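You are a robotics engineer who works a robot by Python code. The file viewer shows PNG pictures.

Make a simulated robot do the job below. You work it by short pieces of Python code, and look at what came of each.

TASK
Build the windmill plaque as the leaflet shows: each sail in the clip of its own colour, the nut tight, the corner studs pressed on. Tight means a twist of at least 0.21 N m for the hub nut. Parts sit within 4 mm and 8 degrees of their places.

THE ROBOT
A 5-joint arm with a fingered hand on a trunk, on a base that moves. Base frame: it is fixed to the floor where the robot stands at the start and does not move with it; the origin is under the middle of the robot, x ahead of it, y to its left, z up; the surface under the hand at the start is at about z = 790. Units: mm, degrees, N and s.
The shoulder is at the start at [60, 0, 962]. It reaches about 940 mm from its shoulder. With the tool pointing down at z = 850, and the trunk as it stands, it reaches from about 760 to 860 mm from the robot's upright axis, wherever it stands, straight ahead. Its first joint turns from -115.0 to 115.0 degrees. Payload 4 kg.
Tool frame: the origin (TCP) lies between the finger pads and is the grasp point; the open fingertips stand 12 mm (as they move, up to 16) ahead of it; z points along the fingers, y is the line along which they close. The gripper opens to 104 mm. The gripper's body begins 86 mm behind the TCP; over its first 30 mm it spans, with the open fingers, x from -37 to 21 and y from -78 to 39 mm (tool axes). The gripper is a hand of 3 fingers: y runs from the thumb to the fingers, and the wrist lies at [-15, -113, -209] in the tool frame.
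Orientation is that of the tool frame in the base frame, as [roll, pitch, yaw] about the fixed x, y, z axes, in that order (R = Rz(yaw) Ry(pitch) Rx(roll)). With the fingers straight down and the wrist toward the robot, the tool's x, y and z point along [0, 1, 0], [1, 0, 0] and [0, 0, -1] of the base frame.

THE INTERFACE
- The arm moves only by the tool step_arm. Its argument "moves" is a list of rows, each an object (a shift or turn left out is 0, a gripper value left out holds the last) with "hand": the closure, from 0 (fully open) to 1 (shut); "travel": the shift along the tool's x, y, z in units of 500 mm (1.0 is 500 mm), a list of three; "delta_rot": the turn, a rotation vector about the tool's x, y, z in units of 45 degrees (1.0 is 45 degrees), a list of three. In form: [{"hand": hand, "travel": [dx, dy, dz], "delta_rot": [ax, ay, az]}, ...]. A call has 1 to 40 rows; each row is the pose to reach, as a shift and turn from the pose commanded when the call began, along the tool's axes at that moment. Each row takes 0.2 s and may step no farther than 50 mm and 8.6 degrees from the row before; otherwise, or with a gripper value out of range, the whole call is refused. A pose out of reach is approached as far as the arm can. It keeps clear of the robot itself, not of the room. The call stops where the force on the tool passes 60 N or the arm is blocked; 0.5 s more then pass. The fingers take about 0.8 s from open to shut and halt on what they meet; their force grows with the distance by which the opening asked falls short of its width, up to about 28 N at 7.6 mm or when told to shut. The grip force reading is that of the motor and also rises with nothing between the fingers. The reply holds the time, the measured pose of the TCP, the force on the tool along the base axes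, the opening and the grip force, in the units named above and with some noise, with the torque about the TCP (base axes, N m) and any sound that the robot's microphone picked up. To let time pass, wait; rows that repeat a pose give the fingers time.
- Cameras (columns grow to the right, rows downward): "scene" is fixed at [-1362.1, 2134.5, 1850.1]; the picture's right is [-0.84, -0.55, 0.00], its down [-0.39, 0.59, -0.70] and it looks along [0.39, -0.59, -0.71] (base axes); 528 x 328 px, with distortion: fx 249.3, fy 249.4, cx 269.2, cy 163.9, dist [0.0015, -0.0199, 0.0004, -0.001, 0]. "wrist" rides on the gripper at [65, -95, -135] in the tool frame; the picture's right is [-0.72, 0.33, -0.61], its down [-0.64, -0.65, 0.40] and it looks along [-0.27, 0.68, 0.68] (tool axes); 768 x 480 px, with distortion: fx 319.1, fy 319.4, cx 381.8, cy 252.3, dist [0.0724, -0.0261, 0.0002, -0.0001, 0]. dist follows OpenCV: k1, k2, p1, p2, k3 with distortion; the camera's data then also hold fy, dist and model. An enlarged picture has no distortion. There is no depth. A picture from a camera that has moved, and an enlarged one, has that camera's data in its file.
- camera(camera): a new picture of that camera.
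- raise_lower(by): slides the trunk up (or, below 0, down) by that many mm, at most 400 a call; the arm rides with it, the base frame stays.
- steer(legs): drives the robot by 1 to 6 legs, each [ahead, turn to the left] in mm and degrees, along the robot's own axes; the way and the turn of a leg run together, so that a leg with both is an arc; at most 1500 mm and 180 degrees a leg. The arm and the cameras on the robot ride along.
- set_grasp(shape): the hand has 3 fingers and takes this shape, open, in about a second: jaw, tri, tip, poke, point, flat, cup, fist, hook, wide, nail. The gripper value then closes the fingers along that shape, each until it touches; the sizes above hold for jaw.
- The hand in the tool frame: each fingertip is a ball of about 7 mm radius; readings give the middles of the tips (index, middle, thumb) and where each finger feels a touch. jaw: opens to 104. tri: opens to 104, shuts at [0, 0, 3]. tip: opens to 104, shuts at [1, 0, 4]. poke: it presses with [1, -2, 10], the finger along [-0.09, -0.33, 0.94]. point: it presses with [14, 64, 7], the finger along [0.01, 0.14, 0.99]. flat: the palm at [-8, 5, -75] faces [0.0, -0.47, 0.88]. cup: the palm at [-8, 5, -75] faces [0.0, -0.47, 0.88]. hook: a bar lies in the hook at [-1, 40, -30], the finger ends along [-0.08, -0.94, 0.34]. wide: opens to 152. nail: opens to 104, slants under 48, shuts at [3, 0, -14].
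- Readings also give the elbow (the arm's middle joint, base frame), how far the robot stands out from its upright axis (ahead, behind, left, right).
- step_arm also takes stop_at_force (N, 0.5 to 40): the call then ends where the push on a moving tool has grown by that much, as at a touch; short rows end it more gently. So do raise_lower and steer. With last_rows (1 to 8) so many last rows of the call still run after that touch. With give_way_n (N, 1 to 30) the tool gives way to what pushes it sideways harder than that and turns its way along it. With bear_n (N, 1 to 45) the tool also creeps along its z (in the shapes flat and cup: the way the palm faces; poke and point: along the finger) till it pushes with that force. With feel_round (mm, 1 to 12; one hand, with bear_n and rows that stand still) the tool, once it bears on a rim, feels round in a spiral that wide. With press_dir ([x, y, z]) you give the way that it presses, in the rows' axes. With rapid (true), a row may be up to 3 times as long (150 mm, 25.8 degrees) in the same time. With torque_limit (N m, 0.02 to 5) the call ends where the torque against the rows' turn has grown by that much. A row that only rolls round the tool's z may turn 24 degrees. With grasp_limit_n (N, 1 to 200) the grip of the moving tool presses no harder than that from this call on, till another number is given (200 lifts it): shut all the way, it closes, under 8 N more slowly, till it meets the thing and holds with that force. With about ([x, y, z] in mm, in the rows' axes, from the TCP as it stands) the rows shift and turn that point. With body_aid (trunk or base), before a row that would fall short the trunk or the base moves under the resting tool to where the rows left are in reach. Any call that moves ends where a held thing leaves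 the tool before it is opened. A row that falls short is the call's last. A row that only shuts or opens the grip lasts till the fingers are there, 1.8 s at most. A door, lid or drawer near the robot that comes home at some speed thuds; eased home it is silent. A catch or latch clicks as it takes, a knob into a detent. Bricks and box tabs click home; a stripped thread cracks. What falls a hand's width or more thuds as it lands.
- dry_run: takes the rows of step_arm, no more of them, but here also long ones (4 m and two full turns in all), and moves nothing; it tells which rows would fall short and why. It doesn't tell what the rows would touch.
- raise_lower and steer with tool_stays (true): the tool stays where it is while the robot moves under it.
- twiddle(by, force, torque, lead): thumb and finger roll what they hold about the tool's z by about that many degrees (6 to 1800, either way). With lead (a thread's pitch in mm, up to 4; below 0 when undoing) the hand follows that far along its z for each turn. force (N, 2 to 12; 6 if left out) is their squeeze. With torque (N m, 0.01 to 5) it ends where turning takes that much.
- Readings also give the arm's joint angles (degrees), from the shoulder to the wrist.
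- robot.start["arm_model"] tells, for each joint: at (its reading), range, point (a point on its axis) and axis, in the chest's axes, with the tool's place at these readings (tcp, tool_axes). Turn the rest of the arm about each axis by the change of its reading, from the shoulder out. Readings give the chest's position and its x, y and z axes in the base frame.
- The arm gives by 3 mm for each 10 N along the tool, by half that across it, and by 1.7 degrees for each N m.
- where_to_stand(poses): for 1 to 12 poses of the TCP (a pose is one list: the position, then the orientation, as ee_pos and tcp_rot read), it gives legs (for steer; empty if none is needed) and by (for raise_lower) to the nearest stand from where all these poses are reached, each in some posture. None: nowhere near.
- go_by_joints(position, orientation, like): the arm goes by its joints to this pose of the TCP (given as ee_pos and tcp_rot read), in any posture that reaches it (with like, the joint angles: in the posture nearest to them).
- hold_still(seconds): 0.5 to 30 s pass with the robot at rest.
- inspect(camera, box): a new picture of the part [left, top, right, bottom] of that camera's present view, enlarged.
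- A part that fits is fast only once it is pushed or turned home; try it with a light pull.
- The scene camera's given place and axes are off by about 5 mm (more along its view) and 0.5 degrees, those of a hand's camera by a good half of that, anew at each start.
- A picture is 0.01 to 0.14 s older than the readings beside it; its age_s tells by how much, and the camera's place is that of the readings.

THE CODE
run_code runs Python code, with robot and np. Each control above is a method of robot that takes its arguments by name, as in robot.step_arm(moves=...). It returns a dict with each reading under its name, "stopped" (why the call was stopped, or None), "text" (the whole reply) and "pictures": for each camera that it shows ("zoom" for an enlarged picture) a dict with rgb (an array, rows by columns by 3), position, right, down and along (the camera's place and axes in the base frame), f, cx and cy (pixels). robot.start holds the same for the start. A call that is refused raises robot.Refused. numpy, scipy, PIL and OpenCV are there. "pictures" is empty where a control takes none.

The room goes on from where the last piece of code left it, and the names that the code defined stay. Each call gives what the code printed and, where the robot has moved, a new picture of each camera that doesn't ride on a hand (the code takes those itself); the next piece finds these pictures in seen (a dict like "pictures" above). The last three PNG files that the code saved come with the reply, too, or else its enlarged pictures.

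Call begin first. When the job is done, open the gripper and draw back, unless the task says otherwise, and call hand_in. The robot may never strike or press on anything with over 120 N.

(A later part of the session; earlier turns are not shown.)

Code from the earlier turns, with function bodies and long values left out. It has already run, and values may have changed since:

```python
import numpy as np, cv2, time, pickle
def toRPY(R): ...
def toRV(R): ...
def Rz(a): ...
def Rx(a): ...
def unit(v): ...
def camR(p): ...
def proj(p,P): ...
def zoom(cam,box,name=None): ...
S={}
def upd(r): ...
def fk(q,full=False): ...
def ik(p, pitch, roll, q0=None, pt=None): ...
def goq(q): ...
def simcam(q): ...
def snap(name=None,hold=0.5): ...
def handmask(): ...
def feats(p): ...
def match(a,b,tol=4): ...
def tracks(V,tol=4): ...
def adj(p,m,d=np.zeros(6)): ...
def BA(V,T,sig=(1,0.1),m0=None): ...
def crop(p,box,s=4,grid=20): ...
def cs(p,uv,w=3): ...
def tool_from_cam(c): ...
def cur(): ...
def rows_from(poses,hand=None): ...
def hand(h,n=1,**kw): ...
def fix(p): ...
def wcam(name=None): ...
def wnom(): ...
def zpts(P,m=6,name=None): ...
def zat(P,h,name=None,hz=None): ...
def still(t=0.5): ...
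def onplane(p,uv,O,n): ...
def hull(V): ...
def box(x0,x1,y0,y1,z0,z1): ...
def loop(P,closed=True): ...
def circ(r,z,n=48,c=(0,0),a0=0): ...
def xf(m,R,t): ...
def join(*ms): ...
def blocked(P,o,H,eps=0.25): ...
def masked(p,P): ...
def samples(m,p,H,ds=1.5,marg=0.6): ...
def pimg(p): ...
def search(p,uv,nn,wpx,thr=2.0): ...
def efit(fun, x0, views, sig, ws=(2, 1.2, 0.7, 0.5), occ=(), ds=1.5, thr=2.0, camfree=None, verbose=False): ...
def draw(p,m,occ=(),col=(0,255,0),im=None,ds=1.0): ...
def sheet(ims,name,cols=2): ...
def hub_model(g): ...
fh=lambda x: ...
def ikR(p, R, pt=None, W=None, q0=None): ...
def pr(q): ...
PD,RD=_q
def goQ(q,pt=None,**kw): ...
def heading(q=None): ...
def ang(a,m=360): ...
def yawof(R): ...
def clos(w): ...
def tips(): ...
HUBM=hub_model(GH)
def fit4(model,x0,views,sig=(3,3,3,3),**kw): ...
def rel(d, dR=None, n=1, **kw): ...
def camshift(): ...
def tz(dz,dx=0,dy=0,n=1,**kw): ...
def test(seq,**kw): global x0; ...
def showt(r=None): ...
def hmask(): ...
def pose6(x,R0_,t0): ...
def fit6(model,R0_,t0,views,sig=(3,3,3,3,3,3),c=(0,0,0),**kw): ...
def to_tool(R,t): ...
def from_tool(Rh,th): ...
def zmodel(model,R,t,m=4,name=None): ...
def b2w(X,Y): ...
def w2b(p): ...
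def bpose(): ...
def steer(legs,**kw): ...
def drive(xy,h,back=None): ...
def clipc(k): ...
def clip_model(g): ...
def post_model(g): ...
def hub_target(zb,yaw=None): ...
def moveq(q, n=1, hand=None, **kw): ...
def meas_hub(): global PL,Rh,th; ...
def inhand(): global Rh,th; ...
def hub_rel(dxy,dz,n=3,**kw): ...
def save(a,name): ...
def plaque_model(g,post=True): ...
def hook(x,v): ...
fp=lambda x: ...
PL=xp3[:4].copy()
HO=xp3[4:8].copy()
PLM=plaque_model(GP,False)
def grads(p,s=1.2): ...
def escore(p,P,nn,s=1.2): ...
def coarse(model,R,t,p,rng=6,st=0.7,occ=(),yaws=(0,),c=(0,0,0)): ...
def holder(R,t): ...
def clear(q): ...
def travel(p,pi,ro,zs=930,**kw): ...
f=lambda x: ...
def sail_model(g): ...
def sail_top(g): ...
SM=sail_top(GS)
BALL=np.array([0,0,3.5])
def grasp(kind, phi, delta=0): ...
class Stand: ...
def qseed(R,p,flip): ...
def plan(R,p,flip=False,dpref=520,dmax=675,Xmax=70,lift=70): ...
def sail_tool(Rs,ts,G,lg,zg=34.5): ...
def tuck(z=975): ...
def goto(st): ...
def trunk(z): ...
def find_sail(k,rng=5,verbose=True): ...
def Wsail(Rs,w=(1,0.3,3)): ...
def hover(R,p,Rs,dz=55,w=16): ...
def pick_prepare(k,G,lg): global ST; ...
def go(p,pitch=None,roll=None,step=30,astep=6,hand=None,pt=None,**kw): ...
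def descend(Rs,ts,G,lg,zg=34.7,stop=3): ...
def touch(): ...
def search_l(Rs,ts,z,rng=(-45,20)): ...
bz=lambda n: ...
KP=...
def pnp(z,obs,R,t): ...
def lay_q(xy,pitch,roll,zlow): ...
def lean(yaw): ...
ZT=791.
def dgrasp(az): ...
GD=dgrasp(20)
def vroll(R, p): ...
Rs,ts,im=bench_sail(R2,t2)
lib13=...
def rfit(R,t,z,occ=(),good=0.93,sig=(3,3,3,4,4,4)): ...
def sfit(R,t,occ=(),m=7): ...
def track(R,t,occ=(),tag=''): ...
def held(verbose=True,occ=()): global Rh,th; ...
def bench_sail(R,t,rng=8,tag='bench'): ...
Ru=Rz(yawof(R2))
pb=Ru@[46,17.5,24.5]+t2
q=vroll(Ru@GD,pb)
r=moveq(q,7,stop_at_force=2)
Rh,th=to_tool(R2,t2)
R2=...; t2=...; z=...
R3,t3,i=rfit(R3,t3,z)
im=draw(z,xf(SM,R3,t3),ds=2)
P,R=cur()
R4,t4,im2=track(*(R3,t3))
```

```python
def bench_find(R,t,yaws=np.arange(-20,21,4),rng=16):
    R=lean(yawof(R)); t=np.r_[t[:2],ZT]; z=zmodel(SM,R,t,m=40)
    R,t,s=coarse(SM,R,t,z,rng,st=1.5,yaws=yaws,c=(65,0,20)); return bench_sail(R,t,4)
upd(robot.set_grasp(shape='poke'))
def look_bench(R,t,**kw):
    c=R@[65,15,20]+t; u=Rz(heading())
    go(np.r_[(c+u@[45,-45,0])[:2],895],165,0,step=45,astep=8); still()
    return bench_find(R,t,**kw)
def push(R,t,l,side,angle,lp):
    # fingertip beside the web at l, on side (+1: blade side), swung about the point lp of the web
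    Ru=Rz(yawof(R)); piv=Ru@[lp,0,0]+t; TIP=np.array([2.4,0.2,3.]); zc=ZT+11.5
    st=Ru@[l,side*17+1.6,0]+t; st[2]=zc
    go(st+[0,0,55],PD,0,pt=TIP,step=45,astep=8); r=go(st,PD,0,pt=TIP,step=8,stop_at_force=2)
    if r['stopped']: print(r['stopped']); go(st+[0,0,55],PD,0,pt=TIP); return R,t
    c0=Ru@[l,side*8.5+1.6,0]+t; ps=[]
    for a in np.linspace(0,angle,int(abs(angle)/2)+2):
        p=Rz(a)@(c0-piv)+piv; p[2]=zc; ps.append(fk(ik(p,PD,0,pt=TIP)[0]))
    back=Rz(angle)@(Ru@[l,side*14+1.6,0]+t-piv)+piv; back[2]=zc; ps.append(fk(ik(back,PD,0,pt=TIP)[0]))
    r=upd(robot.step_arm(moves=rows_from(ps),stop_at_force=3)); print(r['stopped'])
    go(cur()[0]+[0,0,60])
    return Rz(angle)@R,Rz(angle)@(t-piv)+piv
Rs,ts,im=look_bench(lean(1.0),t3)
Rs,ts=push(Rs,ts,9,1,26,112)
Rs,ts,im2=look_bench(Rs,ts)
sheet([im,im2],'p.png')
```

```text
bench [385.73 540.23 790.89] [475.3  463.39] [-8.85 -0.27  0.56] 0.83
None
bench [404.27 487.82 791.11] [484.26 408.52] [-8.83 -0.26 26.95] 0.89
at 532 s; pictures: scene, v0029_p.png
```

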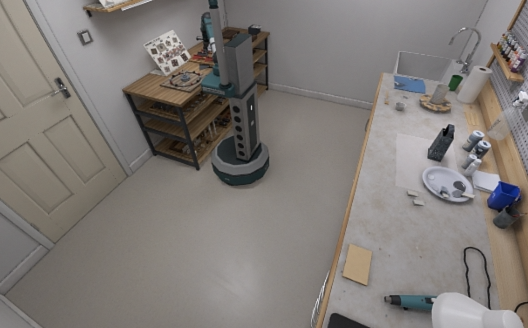

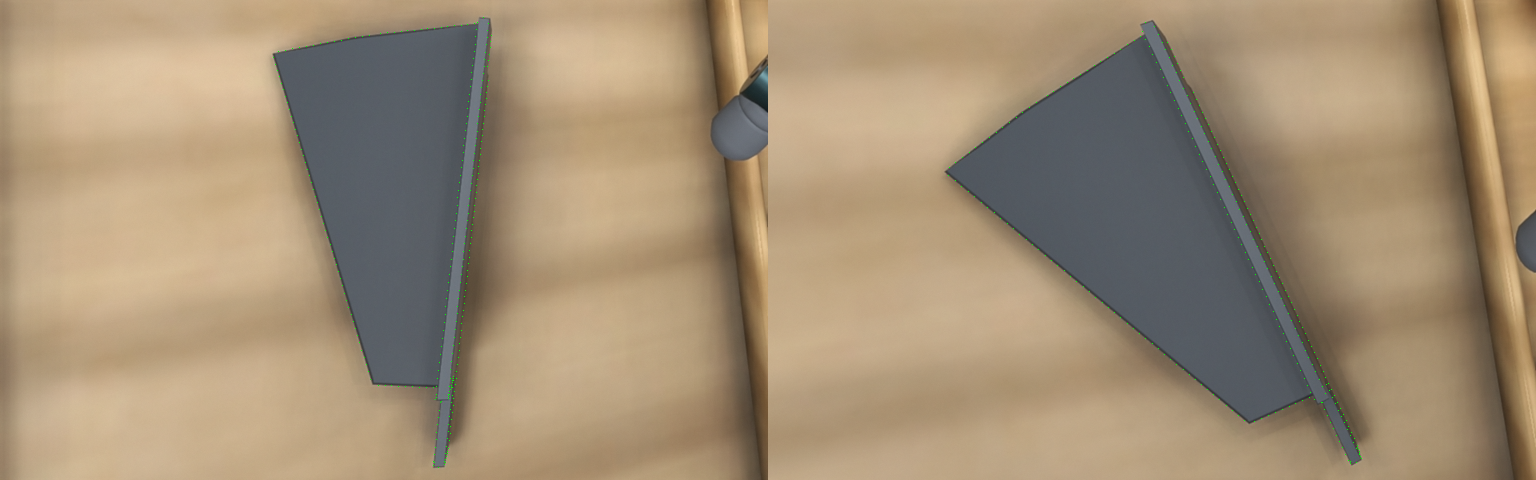

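```python
Rs,ts=push(Rs,ts,104,-1,31,0)
Rs,ts,im2=look_bench(Rs,ts)
upd(robot.set_grasp(shape='jaw')); hand(clos(16),2)
pb=Rs@[72,0,34]+ts
for phi in (0,):
    G=grasp('T',phi,0); q,ok,err=ikR(pb+[0,0,40],Rs@G,pt=BALL,W=Wsail(Rs,(1,0.1,3)),q0=ik(pb,135,0)[0]); print(q,Rs.T@err,clear(q))
save(im2,'p.png')
```

```text
None
bench [401.29 494.13 791.03] [482.45 415.26] [-8.78 -0.22 48.46] 0.86
[ 42.53  38.69 114.43 -19.74  12.84] [ 0.02 -9.19  0.01] (np.float64(852.4446070364503), np.float64(220.54927466973734))
at 546 s; pictures: scene, v0030_p.png
```

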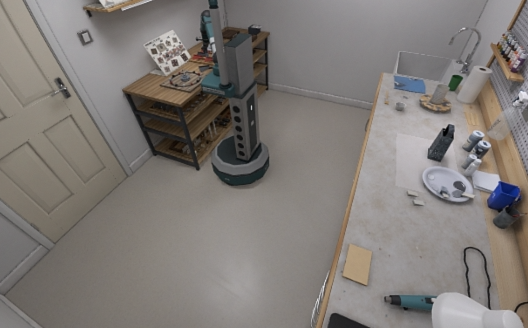

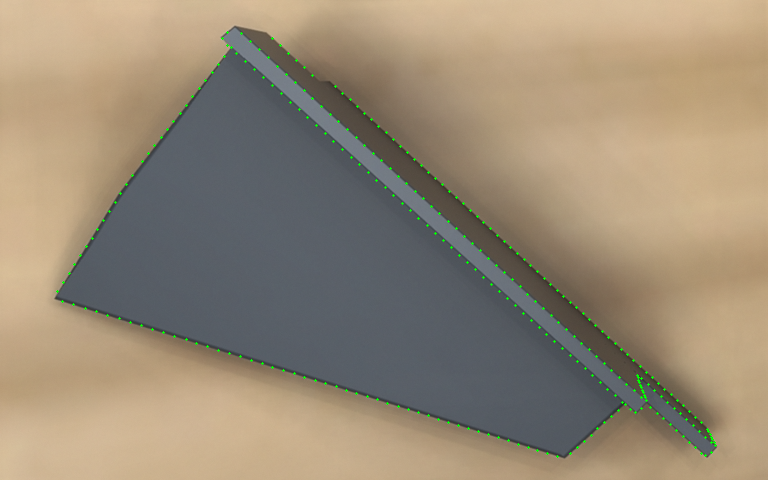

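```python
z=zmodel(SM,Rs,ts,m=6); res=[]
for ro in (-2,0,1,2,3):
    R1=Rs@Rx(ro); o=fit6(SM,R1,ts,[z],c=(65,0,20),sig=(3,3,3,4,4,4),ws=(1,0.7,0.5,0.4)); print(ro,toRPY(o[0]),o[1],o[2]['in'],o[2]['med'],o[2]['n'],o[2]['tot'],o[2]['sd']); res.append(o)
o=max(res,key=lambda o:o[2]['in'])
z1=zat(Rs@[118,5,30]+ts,16); z2=zat(Rs@[15,5,20]+ts,18)
sheet([draw(z1,xf(SM,o[0],o[1])),draw(z2,xf(SM,o[0],o[1]))],'p.png')
```

```text
-2 [-8.23  0.2  48.44] [400.67 494.72 789.13] 0.79 0.032 387 389 [0.07 0.09 0.27 0.35 0.34 0.05]
0 [-8.23  0.19 48.44] [400.67 494.72 789.13] 0.8 0.033 389 391 [0.07 0.09 0.27 0.34 0.33 0.05]
1 [-4.33  3.65 48.26] [399.83 494.33 795.91] 0.69 0.036 295 392 [0.11 0.14 0.45 0.63 0.58 0.08]
2 [-4.31  3.57 48.28] [399.81 494.3  796.08] 0.7 0.032 296 395 [0.11 0.14 0.44 0.6  0.56 0.07]
3 [-4.3   3.54 48.28] [399.8  494.3  796.12] 0.7 0.032 297 395 [0.11 0.14 0.43 0.6  0.56 0.06]
at 549 s; pictures: v0031_p.png
```

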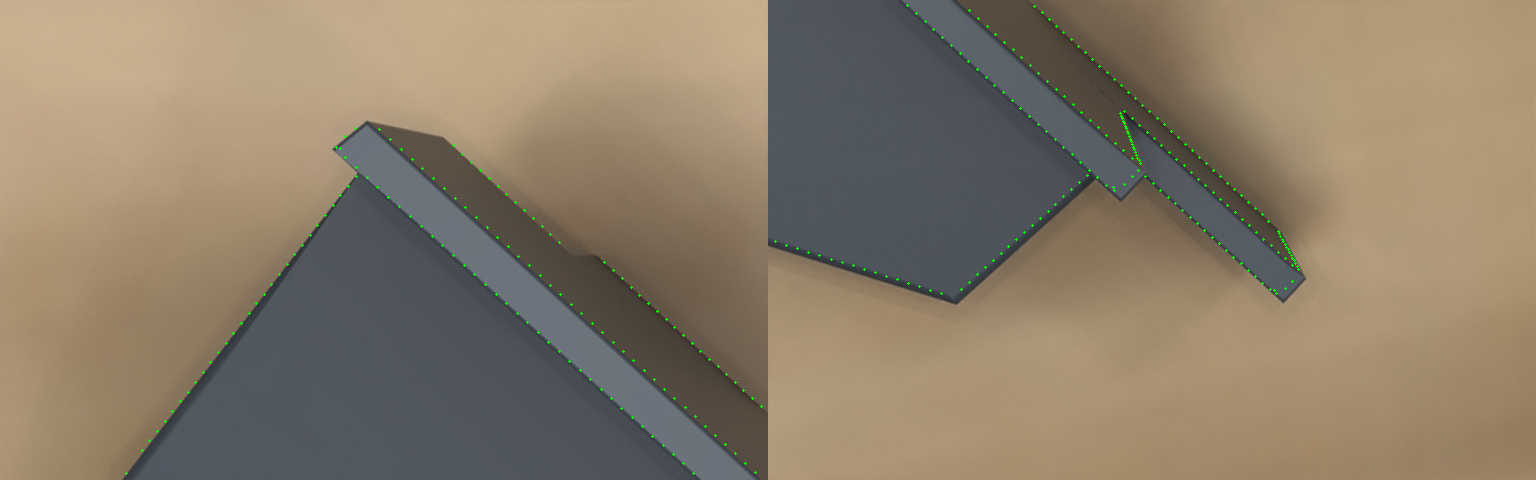

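```python
ST.q=q; goQ(q,pt=BALL,step=45,astep=8); still()
Rs,ts,i,z=sfit(Rz(48.45)@Rx(-8),ts); print(toRPY(Rs),ts,i['in'],i['sd'])
im=draw(z,xf(SM,Rs,ts),ds=2)
def descend(Rs,ts,G,lg,zg=34.0,stop=3,upright=False,w=(1,0.1,3)):
    Ru=Rz(yawof(Rs)) if upright else Rs
    R=Ru@G; pb=Rs@[lg,0,zg]+ts
    q,ok,err=ikR(pb+[0,0,14],R,pt=BALL,W=Wsail(Ru,w)); assert ok
    goQ(q,pt=BALL)
    q,ok,err=ikR(pb,R,pt=BALL,W=Wsail(Ru,w)); assert ok
    r=moveq(q,5,stop_at_force=stop)
    print('tips in sail',((tips()-ts)@Rs).round(1).tolist(),Ru.T@err,r['stopped'],r['contact_force']); return r
G=grasp('T',0,0)
descend(Rs,ts,G,72,33.5); R2,t2,im2=track(Rs,ts,tag='down'); print(touch())
hand(clos(9),2); R2,t2,im2=track(R2,t2,tag='w9'); print(touch())
hand(1,2,grasp_limit_n=6); R2,t2,im2=track(R2,t2,tag='6N'); print(touch())
sheet([im,im2],'p.png')
```

```text
[-8.32  0.53 48.2 ] [401.03 494.21 789.84] 0.96 [0.07 0.1  0.21 0.18 0.23 0.11]
tips in sail [[72.2, -18.8, 31.5], [59.6, -15.2, 30.7], [83.3, -46.2, 75.4]] [  0.02 -10.03   0.01] None [0.6, -0.1, 0.2]
down moved [-0.23 -0.09  0.39] rpy [-8.08  0.37 48.21] in 0.98 tips [[72.5, -18.7, 31.1], [59.8, -15.1, 30.3], [83.7, -45.8, 75.1]] w 2.8 0.2
[]
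w9 moved [ 0.03 -0.01 -0.05] rpy [-7.96  0.38 48.23] in 0.98 tips [[74.2, -12.2, 32.8], [61.1, -10.4, 29.6], [84.7, -45.7, 74.5]] w 0.1 0.0
[]
6N moved [-0.11  4.22  0.46] rpy [-8.42 -0.09 47.35] in 0.95 tips [[76.9, -15.4, 30.8], [61.6, -8.1, 29.1], [92.2, -50.6, 71.4]] w 0.1 6.0
[]
at 565 s; pictures: scene, v0032_p.png
```

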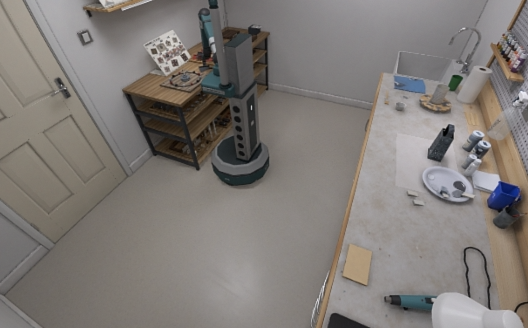

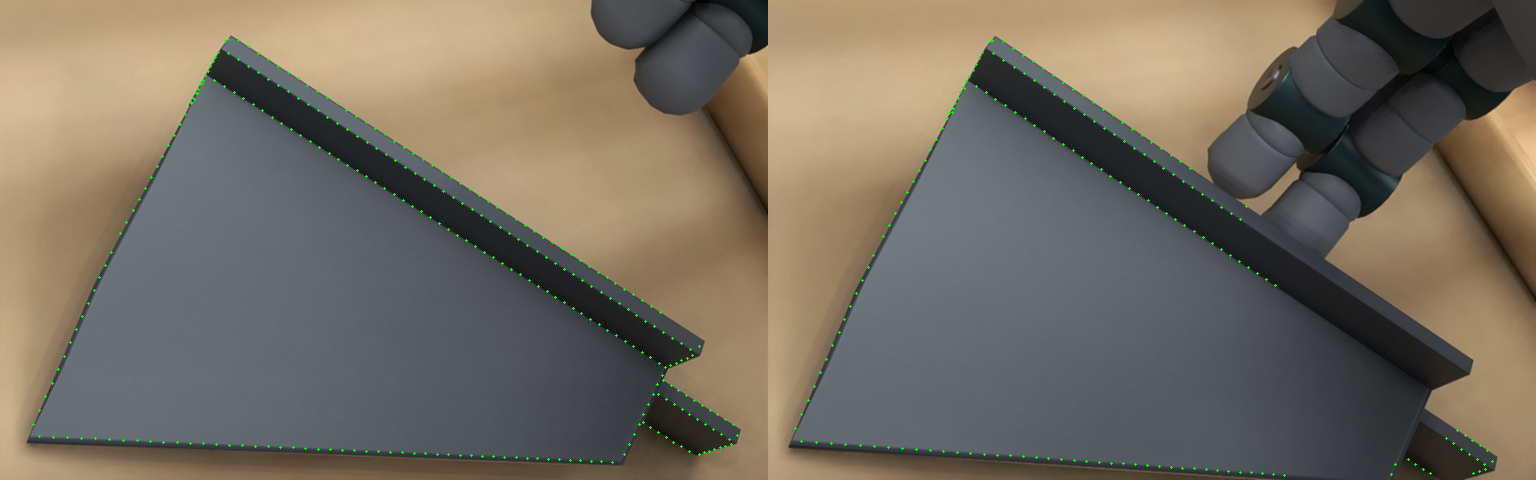

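```python
go(cur()[0]+[0,0,70]); showt(); w1=wcam()
hand(0,4,grasp_limit_n=200); showt(); w2=wcam()
sheet([w1,w2],'p.png')
```

```text
t 567.7 pos [445.2, 550.2, 894.2] rot [171.7, -9.6, 49.5] F [0.0, -0.1, -0.2] T [0.06, 0.03, 0.0] w 0.1 gf 6.1 q [42.6, 35.0, 114.6, -15.6, 13.2] base [-127.0, 820.6, 11.6] chestz 1110.5 STOP: None
    joints allow a turn about the tool's z of: [0.0, 0.0]
    tips [[4.5, 10.6, 5.3], [-10.6, 4.0, 4.3], [27.0, 46.7, -32.4]]
t 574.2 pos [445.3, 550.2, 894.0] rot [171.7, -9.6, 49.5] F [-0.2, -0.1, -0.1] T [0.01, 0.02, 0.0] w 44.1 gf 0.0 q [42.6, 35.0, 114.6, -15.6, 13.2] base [-127.0, 820.6, 11.6] chestz 1110.5 STOP: None
    mean force: [-0.14, -0.04, -0.01] | joints allow a turn about the tool's z of: [0.0, 0.0]
    tips [[-1.6, 56.4, 3.0], [-12.6, 62.7, 2.9], [14.0, 45.3, -41.9]]
at 575 s; pictures: scene, v0033_p.png
```

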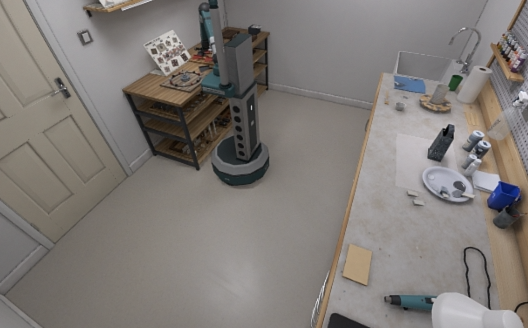

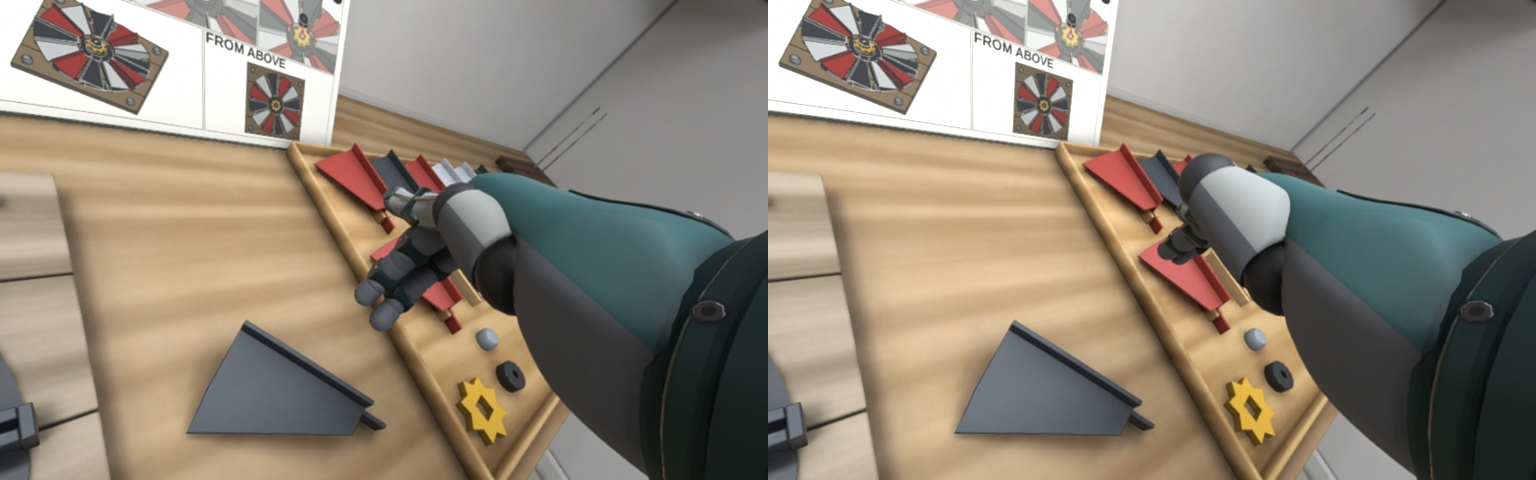

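```python
go(cur()[0]+[0,0,40])
for sh in ('flat','wide','jaw'):
    upd(robot.set_grasp(shape=sh)); still(0.8); print(sh,S['r']['width'],S['r']['fingertips'],S['r']['stopped'])
hand(clos(16),2); showt(); wcam('w.png');
```

```text
flat 0.0 [[11.8, 94.8, -21.8], [-10.6, 106.4, -19.0], [39.5, 56.9, -47.0]] None
wide 151.5 [[6.0, 82.9, -13.9], [-10.6, 84.2, -13.0], [0.1, -82.6, -15.3]] None
jaw 99.4 [[5.2, 58.7, 3.3], [-11.0, 59.8, 3.5], [-0.6, -59.0, 1.5]] None
t 584.9 pos [444.5, 550.9, 934.9] rot [171.7, -9.5, 49.4] F [0.0, 1.0, 0.2] T [0.0, 0.03, 0.0] w 14.8 gf 0.1 q [42.7, 29.5, 114.9, -10.5, 13.2] base [-127.0, 820.6, 11.6] chestz 1110.5 STOP: None
    mean force: [-0.07, -0.1, -0.09] | joints allow a turn about the tool's z of: [0.0, 0.0]
    tips [[6.3, 12.8, 3.8], [-10.4, 13.7, 4.6], [0.2, -12.9, 1.0]]
at 585 s; pictures: scene, v0034_w.png
```

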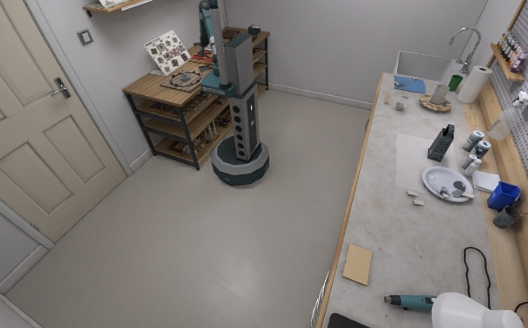

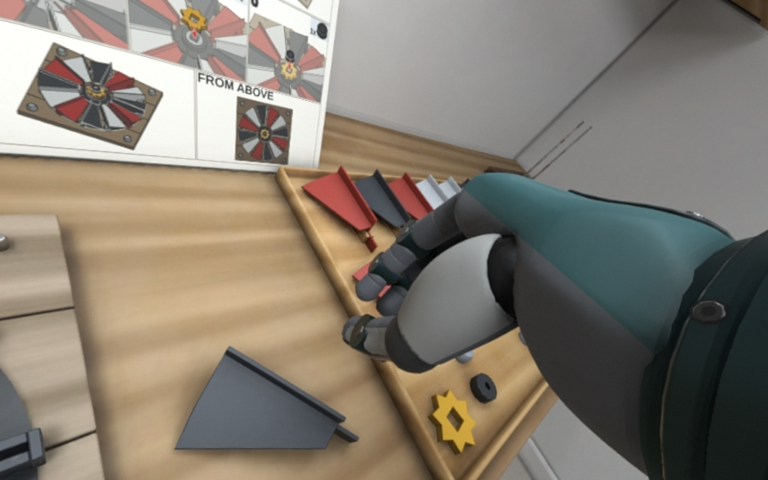

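```python
q,ok,err=ikR(R2@[72,0,34]+t2+[0,0,40],R2@G,pt=BALL,W=Wsail(R2,(1,0.1,3))); goQ(q,pt=BALL); still()
Rs,ts,im=track(R2,t2,tag='hover')
descend(Rs,ts,G,72,33.0); R2,t2,im2=track(Rs,ts,tag='down'); print(touch())
hand(clos(9),2); R2,t2,im2=track(R2,t2,tag='w9'); print(touch())
hand(1,2,grasp_limit_n=6); R2,t2,im2=track(R2,t2,tag='6N'); print(touch())
hand(1,2,grasp_limit_n=14); R2,t2,im2=track(R2,t2,tag='14N'); print(touch())
Rh,th=to_tool(R2,t2)
rel([0,0,8],n=2); R2,t2,z=held(); print(touch())
for k in range(4): still(2); R2,t2,z=held()
print('tips',((tips()-t2)@R2).round(1).tolist())
sheet([im2,draw(z,xf(SM,R2,t2),ds=2)],'p.png')
```

```text
hover moved [-0.09  0.77 -0.11] rpy [-8.04  0.61 46.88] in 0.95 tips [[78.7, -18.9, 74.3], [62.1, -19.7, 70.8], [72.9, 12.3, 74.6]] w 16.4 0.0
tips in sail [[77.6, -15.4, 32.8], [61.1, -16.0, 29.2], [72.1, 15.9, 33.3]] [  0.03 -11.24   0.01] stopped in row 5: the force on the tool changed by as much as was asked; the commanded pose now lies on the row's line, as far along as the tool got [-0.4, -0.3, 0.5]
down moved [0.   0.43 2.23] rpy [-8.7  -0.52 47.59] in 0.97 tips [[77.7, -16.1, 30.1], [61.1, -16.5, 26.8], [72.5, 15.3, 31.1]] w 16.4 0.1
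['touch: [-, -, [-5.7, -16.4, 11.1]]']
w9 moved [ 0.28 -3.22  0.06] rpy [-8.78 -0.46 52.65] in 0.97 tips [[76.5, -8.6, 32.3], [60.2, -8.1, 29.5], [72.4, 8.1, 33.3]] w 7.9 3.4
['touch: [[5.9, 1.7, 3.4], [-11.2, 3.8, 2.6], [0.8, -0.5, 0.8]]']
6N moved [ 0.04  0.33 -0.35] rpy [-8.73 -0.46 52.66] in 0.97 tips [[76.5, -8.5, 32.5], [60.2, -8.1, 29.7], [73.0, 7.4, 33.0]] w 5.7 5.6
['touch: [[5.2, 2.1, 3.6], [-10.6, 3.4, 2.4], [-1.9, -3.5, 5.7]]']
14N moved [ 0.07  0.11 -0.08] rpy [-8.79 -0.46 52.68] in 0.97 tips [[76.8, -6.6, 32.6], [61.3, -7.1, 28.7], [73.4, 6.2, 32.8]] w 4.1 13.8
['touch: [[6.3, 2.3, 3.0], [-11.8, 4.1, 3.8], [-1.7, -3.1, 4.7]]']
held: shift [ 0.33  0.49 -0.36] turn [ 0.33 -0.94 -1.1 ] rpy [-8.44 -1.56 51.73] in 0.97 w 2.9 14.5 F [0.3, 0.2, -0.7]
['touch: [[5.9, 2.2, 2.7], [-11.5, 3.3, 4.1], [0.1, -0.5, 2.2]]']
held: shift [ 0.    0.   -0.04] turn [-0.   -0.01 -0.01] rpy [-8.44 -1.56 51.72] in 0.98 w 2.9 13.4 F [-0.3, 0.0, 0.3]
held: shift [ 0.11  0.34 -0.12] turn [-0.66  0.68 -3.14] rpy [-9.01 -1.36 48.52] in 0.96 w 2.0 14.1 F [-0.4, 0.5, -0.3]
held: shift [-0.02 -0.05  0.04] turn [-0.04  0.04  0.06] rpy [-9.05 -1.31 48.57] in 0.96 w 2.1 13.8 F [-0.9, 0.1, -0.2]
held: shift [-0.22 -0.06 -0.  ] turn [0.02 0.16 0.44] rpy [-9.04 -1.09 48.98] in 0.96 w 2.1 13.9 F [0.2, -0.3, -0.1]
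tips [[78.9, -7.1, 31.9], [60.7, -6.9, 30.0], [72.9, 5.9, 33.3]]
at 601 s; pictures: scene, v0035_p.png
```

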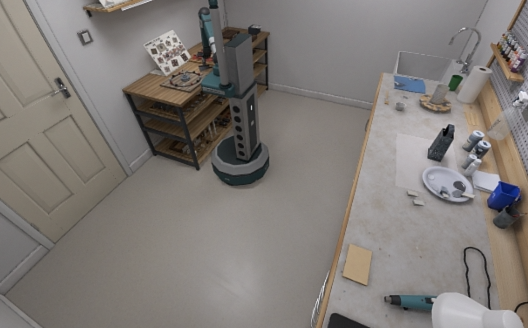

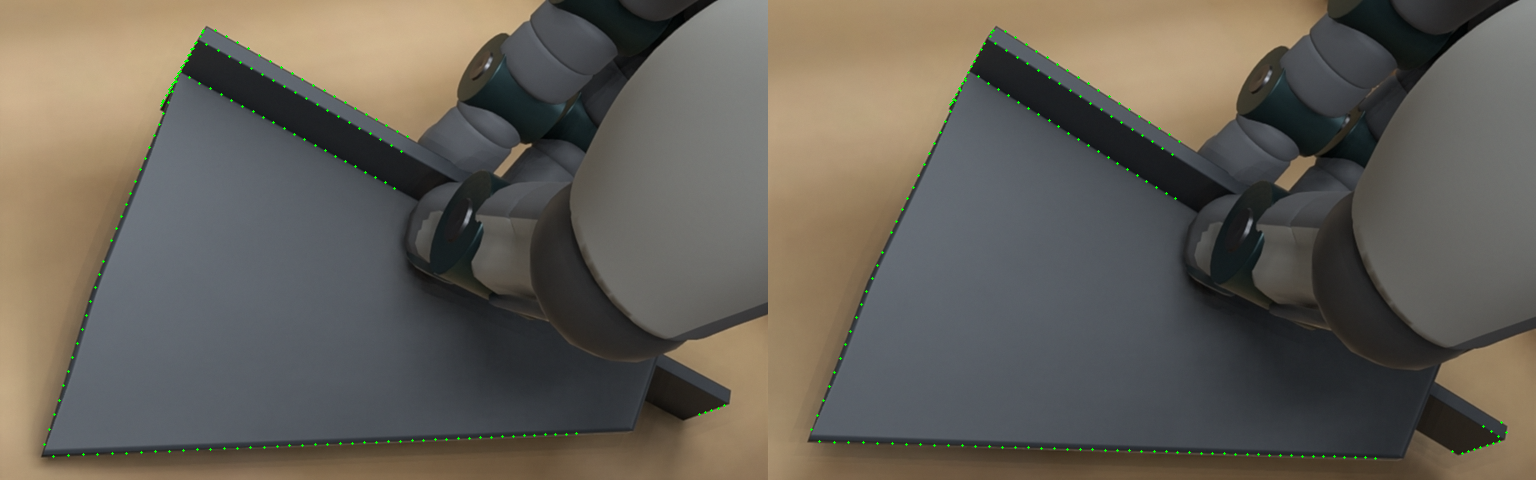

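```python
hand(1,2,grasp_limit_n=200); R2,t2,z=held(); print(touch())
for k in range(8): still(2); R2,t2,z=held()
for d in ([0,0,3],[3,0,0],[-3,0,-3]): rel(d); held()
print('tips',((tips()-t2)@R2).round(1).tolist(),touch())
save(draw(z,xf(SM,R2,t2),ds=2),'p.png')
```

```text
held: shift [-0.92  0.41  0.16] turn [ 0.61  0.73 -0.98] rpy [-8.41 -0.52 47.9 ] in 0.97 w 1.4 28.0 F [0.1, 0.5, -0.6]
['touch: [[5.0, 2.5, 3.4], [-10.7, 1.6, 2.8], [0.6, -2.0, 2.8]]']
held: shift [-0.02 -0.03  0.03] turn [0.14 0.02 0.05] rpy [-8.27 -0.49 47.94] in 0.97 w 1.4 28.8 F [0.8, -0.2, -0.1]
held: shift [-0.01 -0.   -0.02] turn [ 0.01 -0.   -0.  ] rpy [-8.26 -0.5  47.94] in 0.97 w 1.4 27.9 F [-0.6, 0.3, 0.2]
held: shift [ 0.13 -0.04 -0.09] turn [ 0.25 -0.45  0.52] rpy [-8.02 -0.87 48.52] in 0.96 w 1.4 27.9 F [0.1, 0.0, 0.1]
held: shift [ 0.04  0.02 -0.01] turn [ 0.09 -0.14  0.15] rpy [-7.93 -0.98 48.69] in 0.96 w 1.2 28.2 F [0.1, -0.9, -0.4]
held: shift [-0.    0.    0.01] turn [-0.01 -0.    0.  ] rpy [-7.94 -0.98 48.69] in 0.96 w 1.2 28.3 F [-0.2, 0.0, 0.7]
held: shift [ 0.08  0.   -0.04] turn [ 0.02 -0.09 -0.21] rpy [-7.92 -1.1  48.49] in 0.96 w 1.2 28.2 F [0.2, 1.0, -0.8]
held: shift [0.01 0.01 0.01] turn [ 0.   -0.01 -0.02] rpy [-7.91 -1.11 48.47] in 0.96 w 1.2 28.2 F [-0.2, 1.1, 0.5]
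held: shift [ 0.25 -0.06  0.11] turn [ 0.44 -0.28 -0.95] rpy [-7.45 -1.51 47.57] in 0.97 w 1.9 28.2 F [0.5, 0.7, 0.0]
held: shift [0.06 0.1  0.08] turn [ 0.48  0.04 -0.39] rpy [-6.96 -1.52 47.18] in 0.97 w 1.5 27.9 F [-0.3, 0.4, -0.3]
held: shift [0.   0.   0.02] turn [ 0.04 -0.01 -0.  ] rpy [-6.79 -1.57 47.2 ] in 0.96 w 1.5 28.4 F [0.0, -0.7, -0.4]
held: shift [ 0.    0.   -0.01] turn [ 0.03  0.   -0.02] rpy [-6.78 -1.52 47.15] in 0.96 w 1.5 28.1 F [0.2, -0.3, -0.4]
tips [[77.4, -6.6, 32.9], [62.2, -7.1, 30.7], [73.1, 5.7, 32.5]] ['touch: [[5.5, 3.5, 2.9], [-9.9, 3.2, 3.2], [0.2, -0.9, 2.4]]']
at 619 s; pictures: scene, v0036_p.png
```

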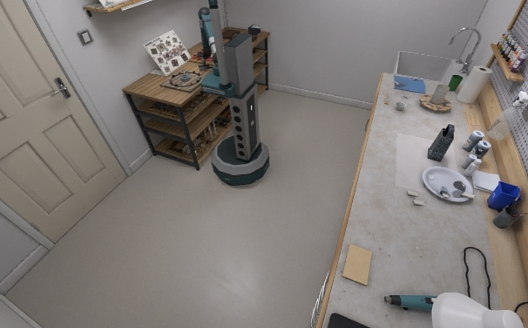

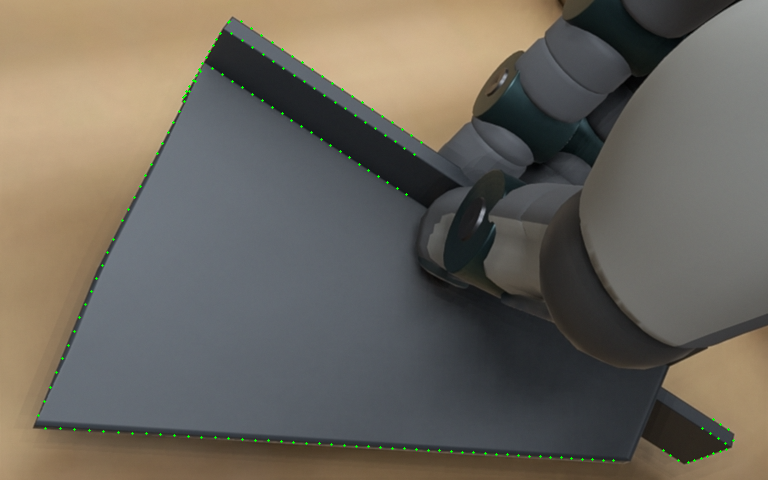

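```python
lib14 = r'''
R_IN=22.5; Z_SEAT=7.0
if 'PLACED' not in globals(): PLACED={}
def plq(): return Rz(PL[3]),PL[:3].copy()
def slot_pose(k,z,dr=0):
    # sail pose (world) on the line from the hub's slot to the clip
    Rp,tp=plq(); a=Rz(HO[3]+30*k)@[31,0,0]+[HO[0],HO[1],0]; b=Rz(30*k)@[127,0,0]
    d=unit(b-a); R=Rz(np.degrees(np.arctan2(d[1],d[0]))); rin=21.7+HO[:2]@d[:2]; r0=(rin+135.4-112.1)/2+dr
    o=a+d*(r0-a@d); o[2]=z
    return Rp@R,Rp@o+tp
def placed_occ():
    Rp,tp=plq(); return sum([xf(SM,Rp@R,Rp@t+tp)['V'] for R,t in PLACED.values()],[])
def vis(P,occ,m=None):
    w=wnom(); m=hmask() if m is None else m; u=proj(w,P).round().astype(int); Q=(P-w['position'])@camR(w).T
    ok=(u[:,0]>8)&(u[:,0]<760)&(u[:,1]>8)&(u[:,1]<472)&(Q[:,2]>30)&(np.hypot(Q[:,0],Q[:,1])<1.5*Q[:,2])
    ok&=m[u[:,1].clip(0,479),u[:,0].clip(0,767)]>0
    return ok&~blocked(P,w['position'],[hull(v) for v in occ])
def meas_plaque(occ=(),first=False,k0=None,nv=3):
    global PL,HO
    Rp,tp=plq(); occ=list(occ)+placed_occ(); m=hmask(); hub=xf(HUBM,Rp@Rz(HO[3]),Rp@HO[:3]+tp)
    post=[box(-8,8,-8,8,0,48)@Rp.T+tp,box(-4,4,-4,4,48,64)@Rp.T+tp]
    if first:
        z=fix(zoom('wrist',[0,0,768,480])); z['mask']=m
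        R_,t_,s=coarse(join(PLM,xf(HUBM,Rz(HO[3]),HO[:3])),Rp,tp,z,6,st=1,occ=occ+post)
        PL,i=fit4(join(PLM,xf(HUBM,Rz(HO[3]),HO[:3])),np.r_[t_,PL[3]],[z],sig=(3,3,2,0.5),occ=occ+post,ws=(3,2,1.2),ds=3); Rp,tp=plq()
        hub=xf(HUBM,Rp@Rz(HO[3]),Rp@HO[:3]+tp)
    V=[]
    HP=np.array(circ(32,24,24))@Rp.T+tp; ok=vis(HP,occ+hub['V']+post,m)
    if ok.sum()>2: V.append(zpts(np.r_[HP[ok]+[9,0,0],HP[ok]-[9,0,0],HP[ok]+[0,9,0],HP[ok]-[0,9,-5],HP[ok]-[0,0,20]],3))
    sc=[]
    for k in range(12):
        Pk=np.array([[r,n,17.9] for r in (121,128,138) for n in (-5,5)]+[[129,n,2] for n in (-30,-18,18,30)])@(Rp@Rz(30*k)).T+tp
        sc.append(vis(Pk,occ+hub['V']+post,m).sum()/np.linalg.norm(Pk.mean(0)-wnom()['position']))
    sc=np.array(sc); ks=[]
    if k0 is not None: sc=sc*(1+1.5*np.exp(-np.abs(ang(np.arange(12)-k0,12))))
    for n in range(nv):
        k=sc.argmax()
        if sc[k]<=0: break
        ks.append(int(k)); V.append(zat(Rp@Rz(30*k)@[129,0,8]+tp,30,hz=10)); sc[k]=0; sc[(k+1)%12]*=0.4; sc[(k-1)%12]*=0.4
    V=[v for v in V if v is not None]
    for v in V: v['mask']=m
    f=lambda x: xf(join(PLM,xf(HUBM,Rz(x[6]),np.r_[x[4:6],HO[2]])),Rz(x[3]),x[:3])
    x,i=efit(f,np.r_[PL,HO[0],HO[1],HO[3]],V,[2,2,2,0.3,0.4,0.4,2],occ=occ+post,ws=(2,1.2,0.7,0.5,0.4),ds=2)
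    PL=x[:4].copy(); HO=np.r_[x[4:6],HO[2],x[6]]; i['ks']=ks; i['f']=lambda: [draw(v,f(x),occ+post,ds=2) for v in V]
    return i
def errs(R,t,k):
    Rp,tp=plq(); Rk=Rp@Rz(30*k); Rhb=Rp@Rz(HO[3]+30*k); hb=Rp@np.r_[HO[:2],0]+tp
    a=Rhb.T@(t-hb); b=Rhb.T@(R@[17,0,0]+t-hb); c=Rk.T@(R@[98,0,0]+t-tp); d=Rk.T@(R@[112.1,0,0]+t-tp)
    return {'h0':a[1],'h1':b[1],'c0':c[1],'c1':d[1],'gin':a[0]-21.7,'gout':135.4-d[0],'zt':a[2],'zc':d[2],'roll':toRPY(Rk.T@R)[0],'pitch':toRPY(Rk.T@R)[1]}
def measure(k,first=False,tag=''):
    R,t=from_tool(Rh,th)
    i=meas_plaque(xf(SM,R,t)['V'],first,k)
    Rp,tp=plq(); occ=xf(join(PLM,HUBOCC(k)),Rp,tp)['V']+placed_occ()+[box(-8,8,-8,8,0,48)@Rp.T+tp,box(-4,4,-4,4,48,64)@Rp.T+tp]
    R,t,z=held(False,occ); e=errs(R,t,k); S['z']=z; S['pi']=i; S['occ']=occ; S['e']=e
    print(tag,' '.join('%s %.2f'%kv for kv in e.items()),'| HO',HO[[0,1,3]],'in %.2f/%.2f'%(S['heldq'],i['in']),'F',S['r']['contact_force'])
    return R,t,e
def HUBOCC(k):
    V=[np.array(circ(18,24,12)+circ(18,40,12)),np.array(circ(40,0,16)+circ(40,7,16))]
    for s in (1,-1):
        P=[[40*np.cos(a),s*max(40*np.sin(a),1.85),z] for a in np.linspace(0,np.pi,9) for z in (0,24)]; V.append(np.array(P)@Rz(30*k).T)
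    return xf({'E':np.zeros((0,2,3)),'V':V},Rz(HO[3]),HO[:3])
def pics(name='m.png'):
    R,t=from_tool(Rh,th); sheet([draw(S['z'],xf(SM,R,t),S['occ'],ds=2)]+S['pi']['f']()[:3],name)
def q_for(Rd,td,w=(1,1,8),q0=None):
    c=np.array([55,0,0.]); q,ok,err=ikR(Rd@c+td,Rd@Rh.T,pt=Rh@c+th,W=Wsail(Rd,w),q0=q0); assert ok,q
    return q,Rd.T@err
def place_plan(k,**kw):
    Rd,td=slot_pose(k,15); R=Rd@Rh.T; p=td-R@th
    return [plan(R,p,fl,lift=60,**kw) for fl in (False,True)]
'''
open('lib14.py','w').write(lib14); exec(lib14)
go(cur()[0]+[0,0,60]); held()
sts=place_plan(3); print(sts,[(s.psi,s.q) for s in sts if s]); ST=sts[0]
tuck(); goto(ST); trunk(ST.z); held()
Rd,td=slot_pose(3,75,2.5); q,err=q_for(Rd,td,q0=ST.q); print(q,err)
goQ(q,step=40,astep=7); still()
R,t,e=measure(3,True); pics(); wcam('w.png');
```

```text
held: shift [0.03 0.24 0.36] turn [-0.43 -0.33 -0.2 ] rpy [-7.33 -1.82 46.97] in 0.97 w 1.5 28.4 F [-0.5, 0.3, 0.1]
[Stand(b=[-130.  673.] h=0.0 z=1110), None] [(np.float64(11.386995021128342), array([-11.4 ,  46.  ,  95.5 ,   0.05,  14.14]))]
base [-244.7   639.8    10.29] bench frame [-127.53  673.02]
held: shift [ 0.75  0.37 -0.45] turn [ 3.19 -2.15  0.86] rpy [-4.26 -4.1  47.11] in 0.96 w 1.0 28.0 F [0.5, -0.6, 0.1]
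[-11.3   38.32  98.78   1.87  15.32] [ 0.77 -3.41  0.04]
 h0 1.22 h1 0.67 c0 -1.55 c1 -1.98 gin 0.06 gout 1.50 zt 74.42 zc 78.55 roll -0.20 pitch -2.11 | HO [-0.22  0.17  0.08] in 0.96/0.92 F [0.5, 0.2, 0.3]
at 633 s; pictures: scene, v0037_m.png, v0038_w.png
```

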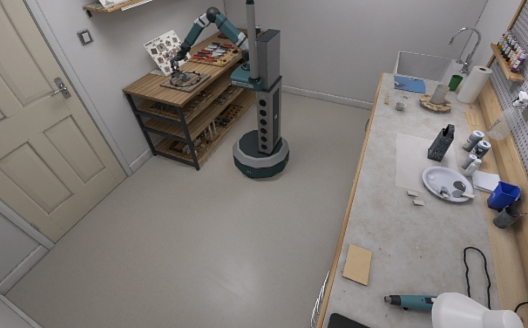

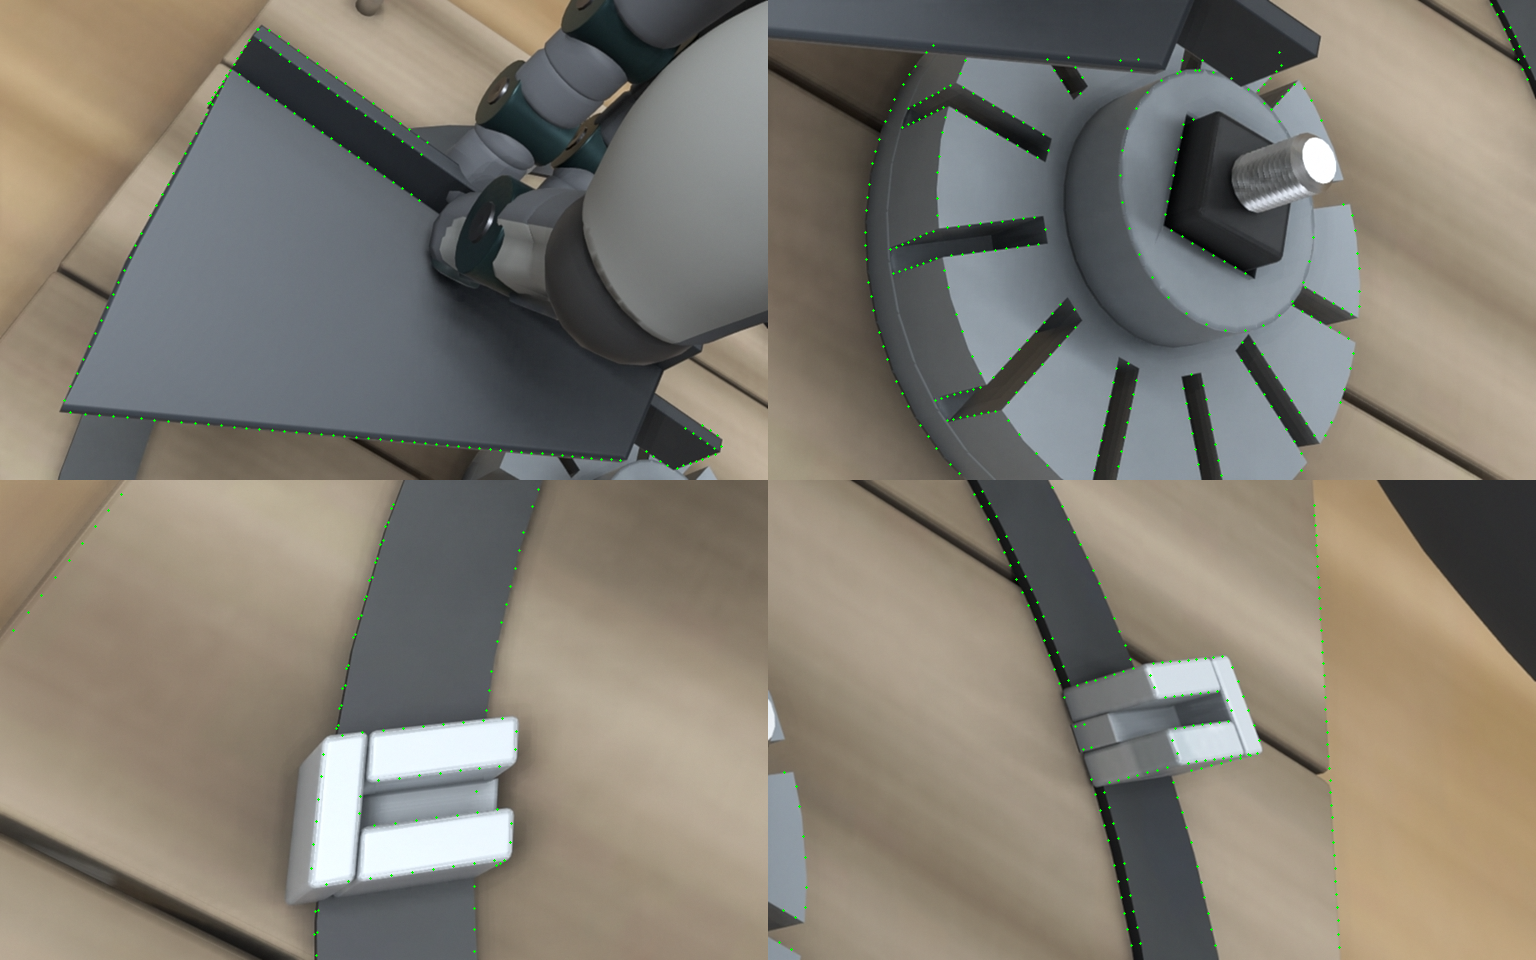

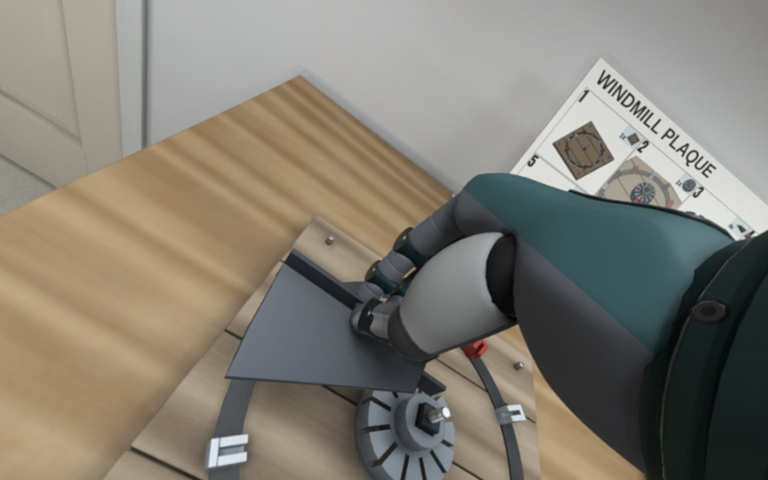

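```python
def servo(k,z,dr,dn=0,n=1,w=(1,1,8),**kw):
    # bring the tab's lower corner to height z
    Rd,td=slot_pose(k,z,dr); td=td+Rd@[0,dn,0]; c=np.array([6,0,0.])
    q,ok,err=ikR(Rd@c+td,Rd@Rh.T,pt=Rh@c+th,W=Wsail(Rd,w)); assert ok,q
    r=moveq(q,n,**kw); S['err']=Rd.T@err
    if r['stopped']: print('   stopped:',r['stopped'][:60])
    return r
servo(3,40,3,n=3); R,t,e=measure(3); print(S['err'])
servo(3,27,2.5,n=3,stop_at_force=2); R,t,e=measure(3); print(S['err'])
servo(3,25.5,1.8,n=1); R,t,e=measure(3); print(S['err'])
pics()
```

```text
h0 0.23 h1 0.18 c0 0.32 c1 0.30 gin 5.41 gout -3.92 zt 37.84 zc 39.90 roll 0.45 pitch -1.06 | HO [-0.22  0.13  0.09] in 0.96/0.94 F [-0.3, 0.3, -0.6]
[ 0.21 -0.99  0.01]
 h0 1.21 h1 1.05 c0 0.67 c1 0.56 gin 3.06 gout -1.51 zt 26.30 zc 26.88 roll 1.73 pitch -0.30 | HO [-0.24  0.06  0.06] in 0.98/0.91 F [-0.7, 0.3, -0.2]
[ 0.21 -0.99  0.01]
 h0 -0.75 h1 -0.79 c0 -0.62 c1 -0.64 gin 2.59 gout -1.04 zt 24.32 zc 26.66 roll -0.69 pitch -1.19 | HO [-0.2   0.07  0.07] in 0.98/0.91 F [0.4, -0.1, 0.6]
[ 0.07 -0.36  0.  ]
at 635 s; pictures: scene, v0039_m.png
```

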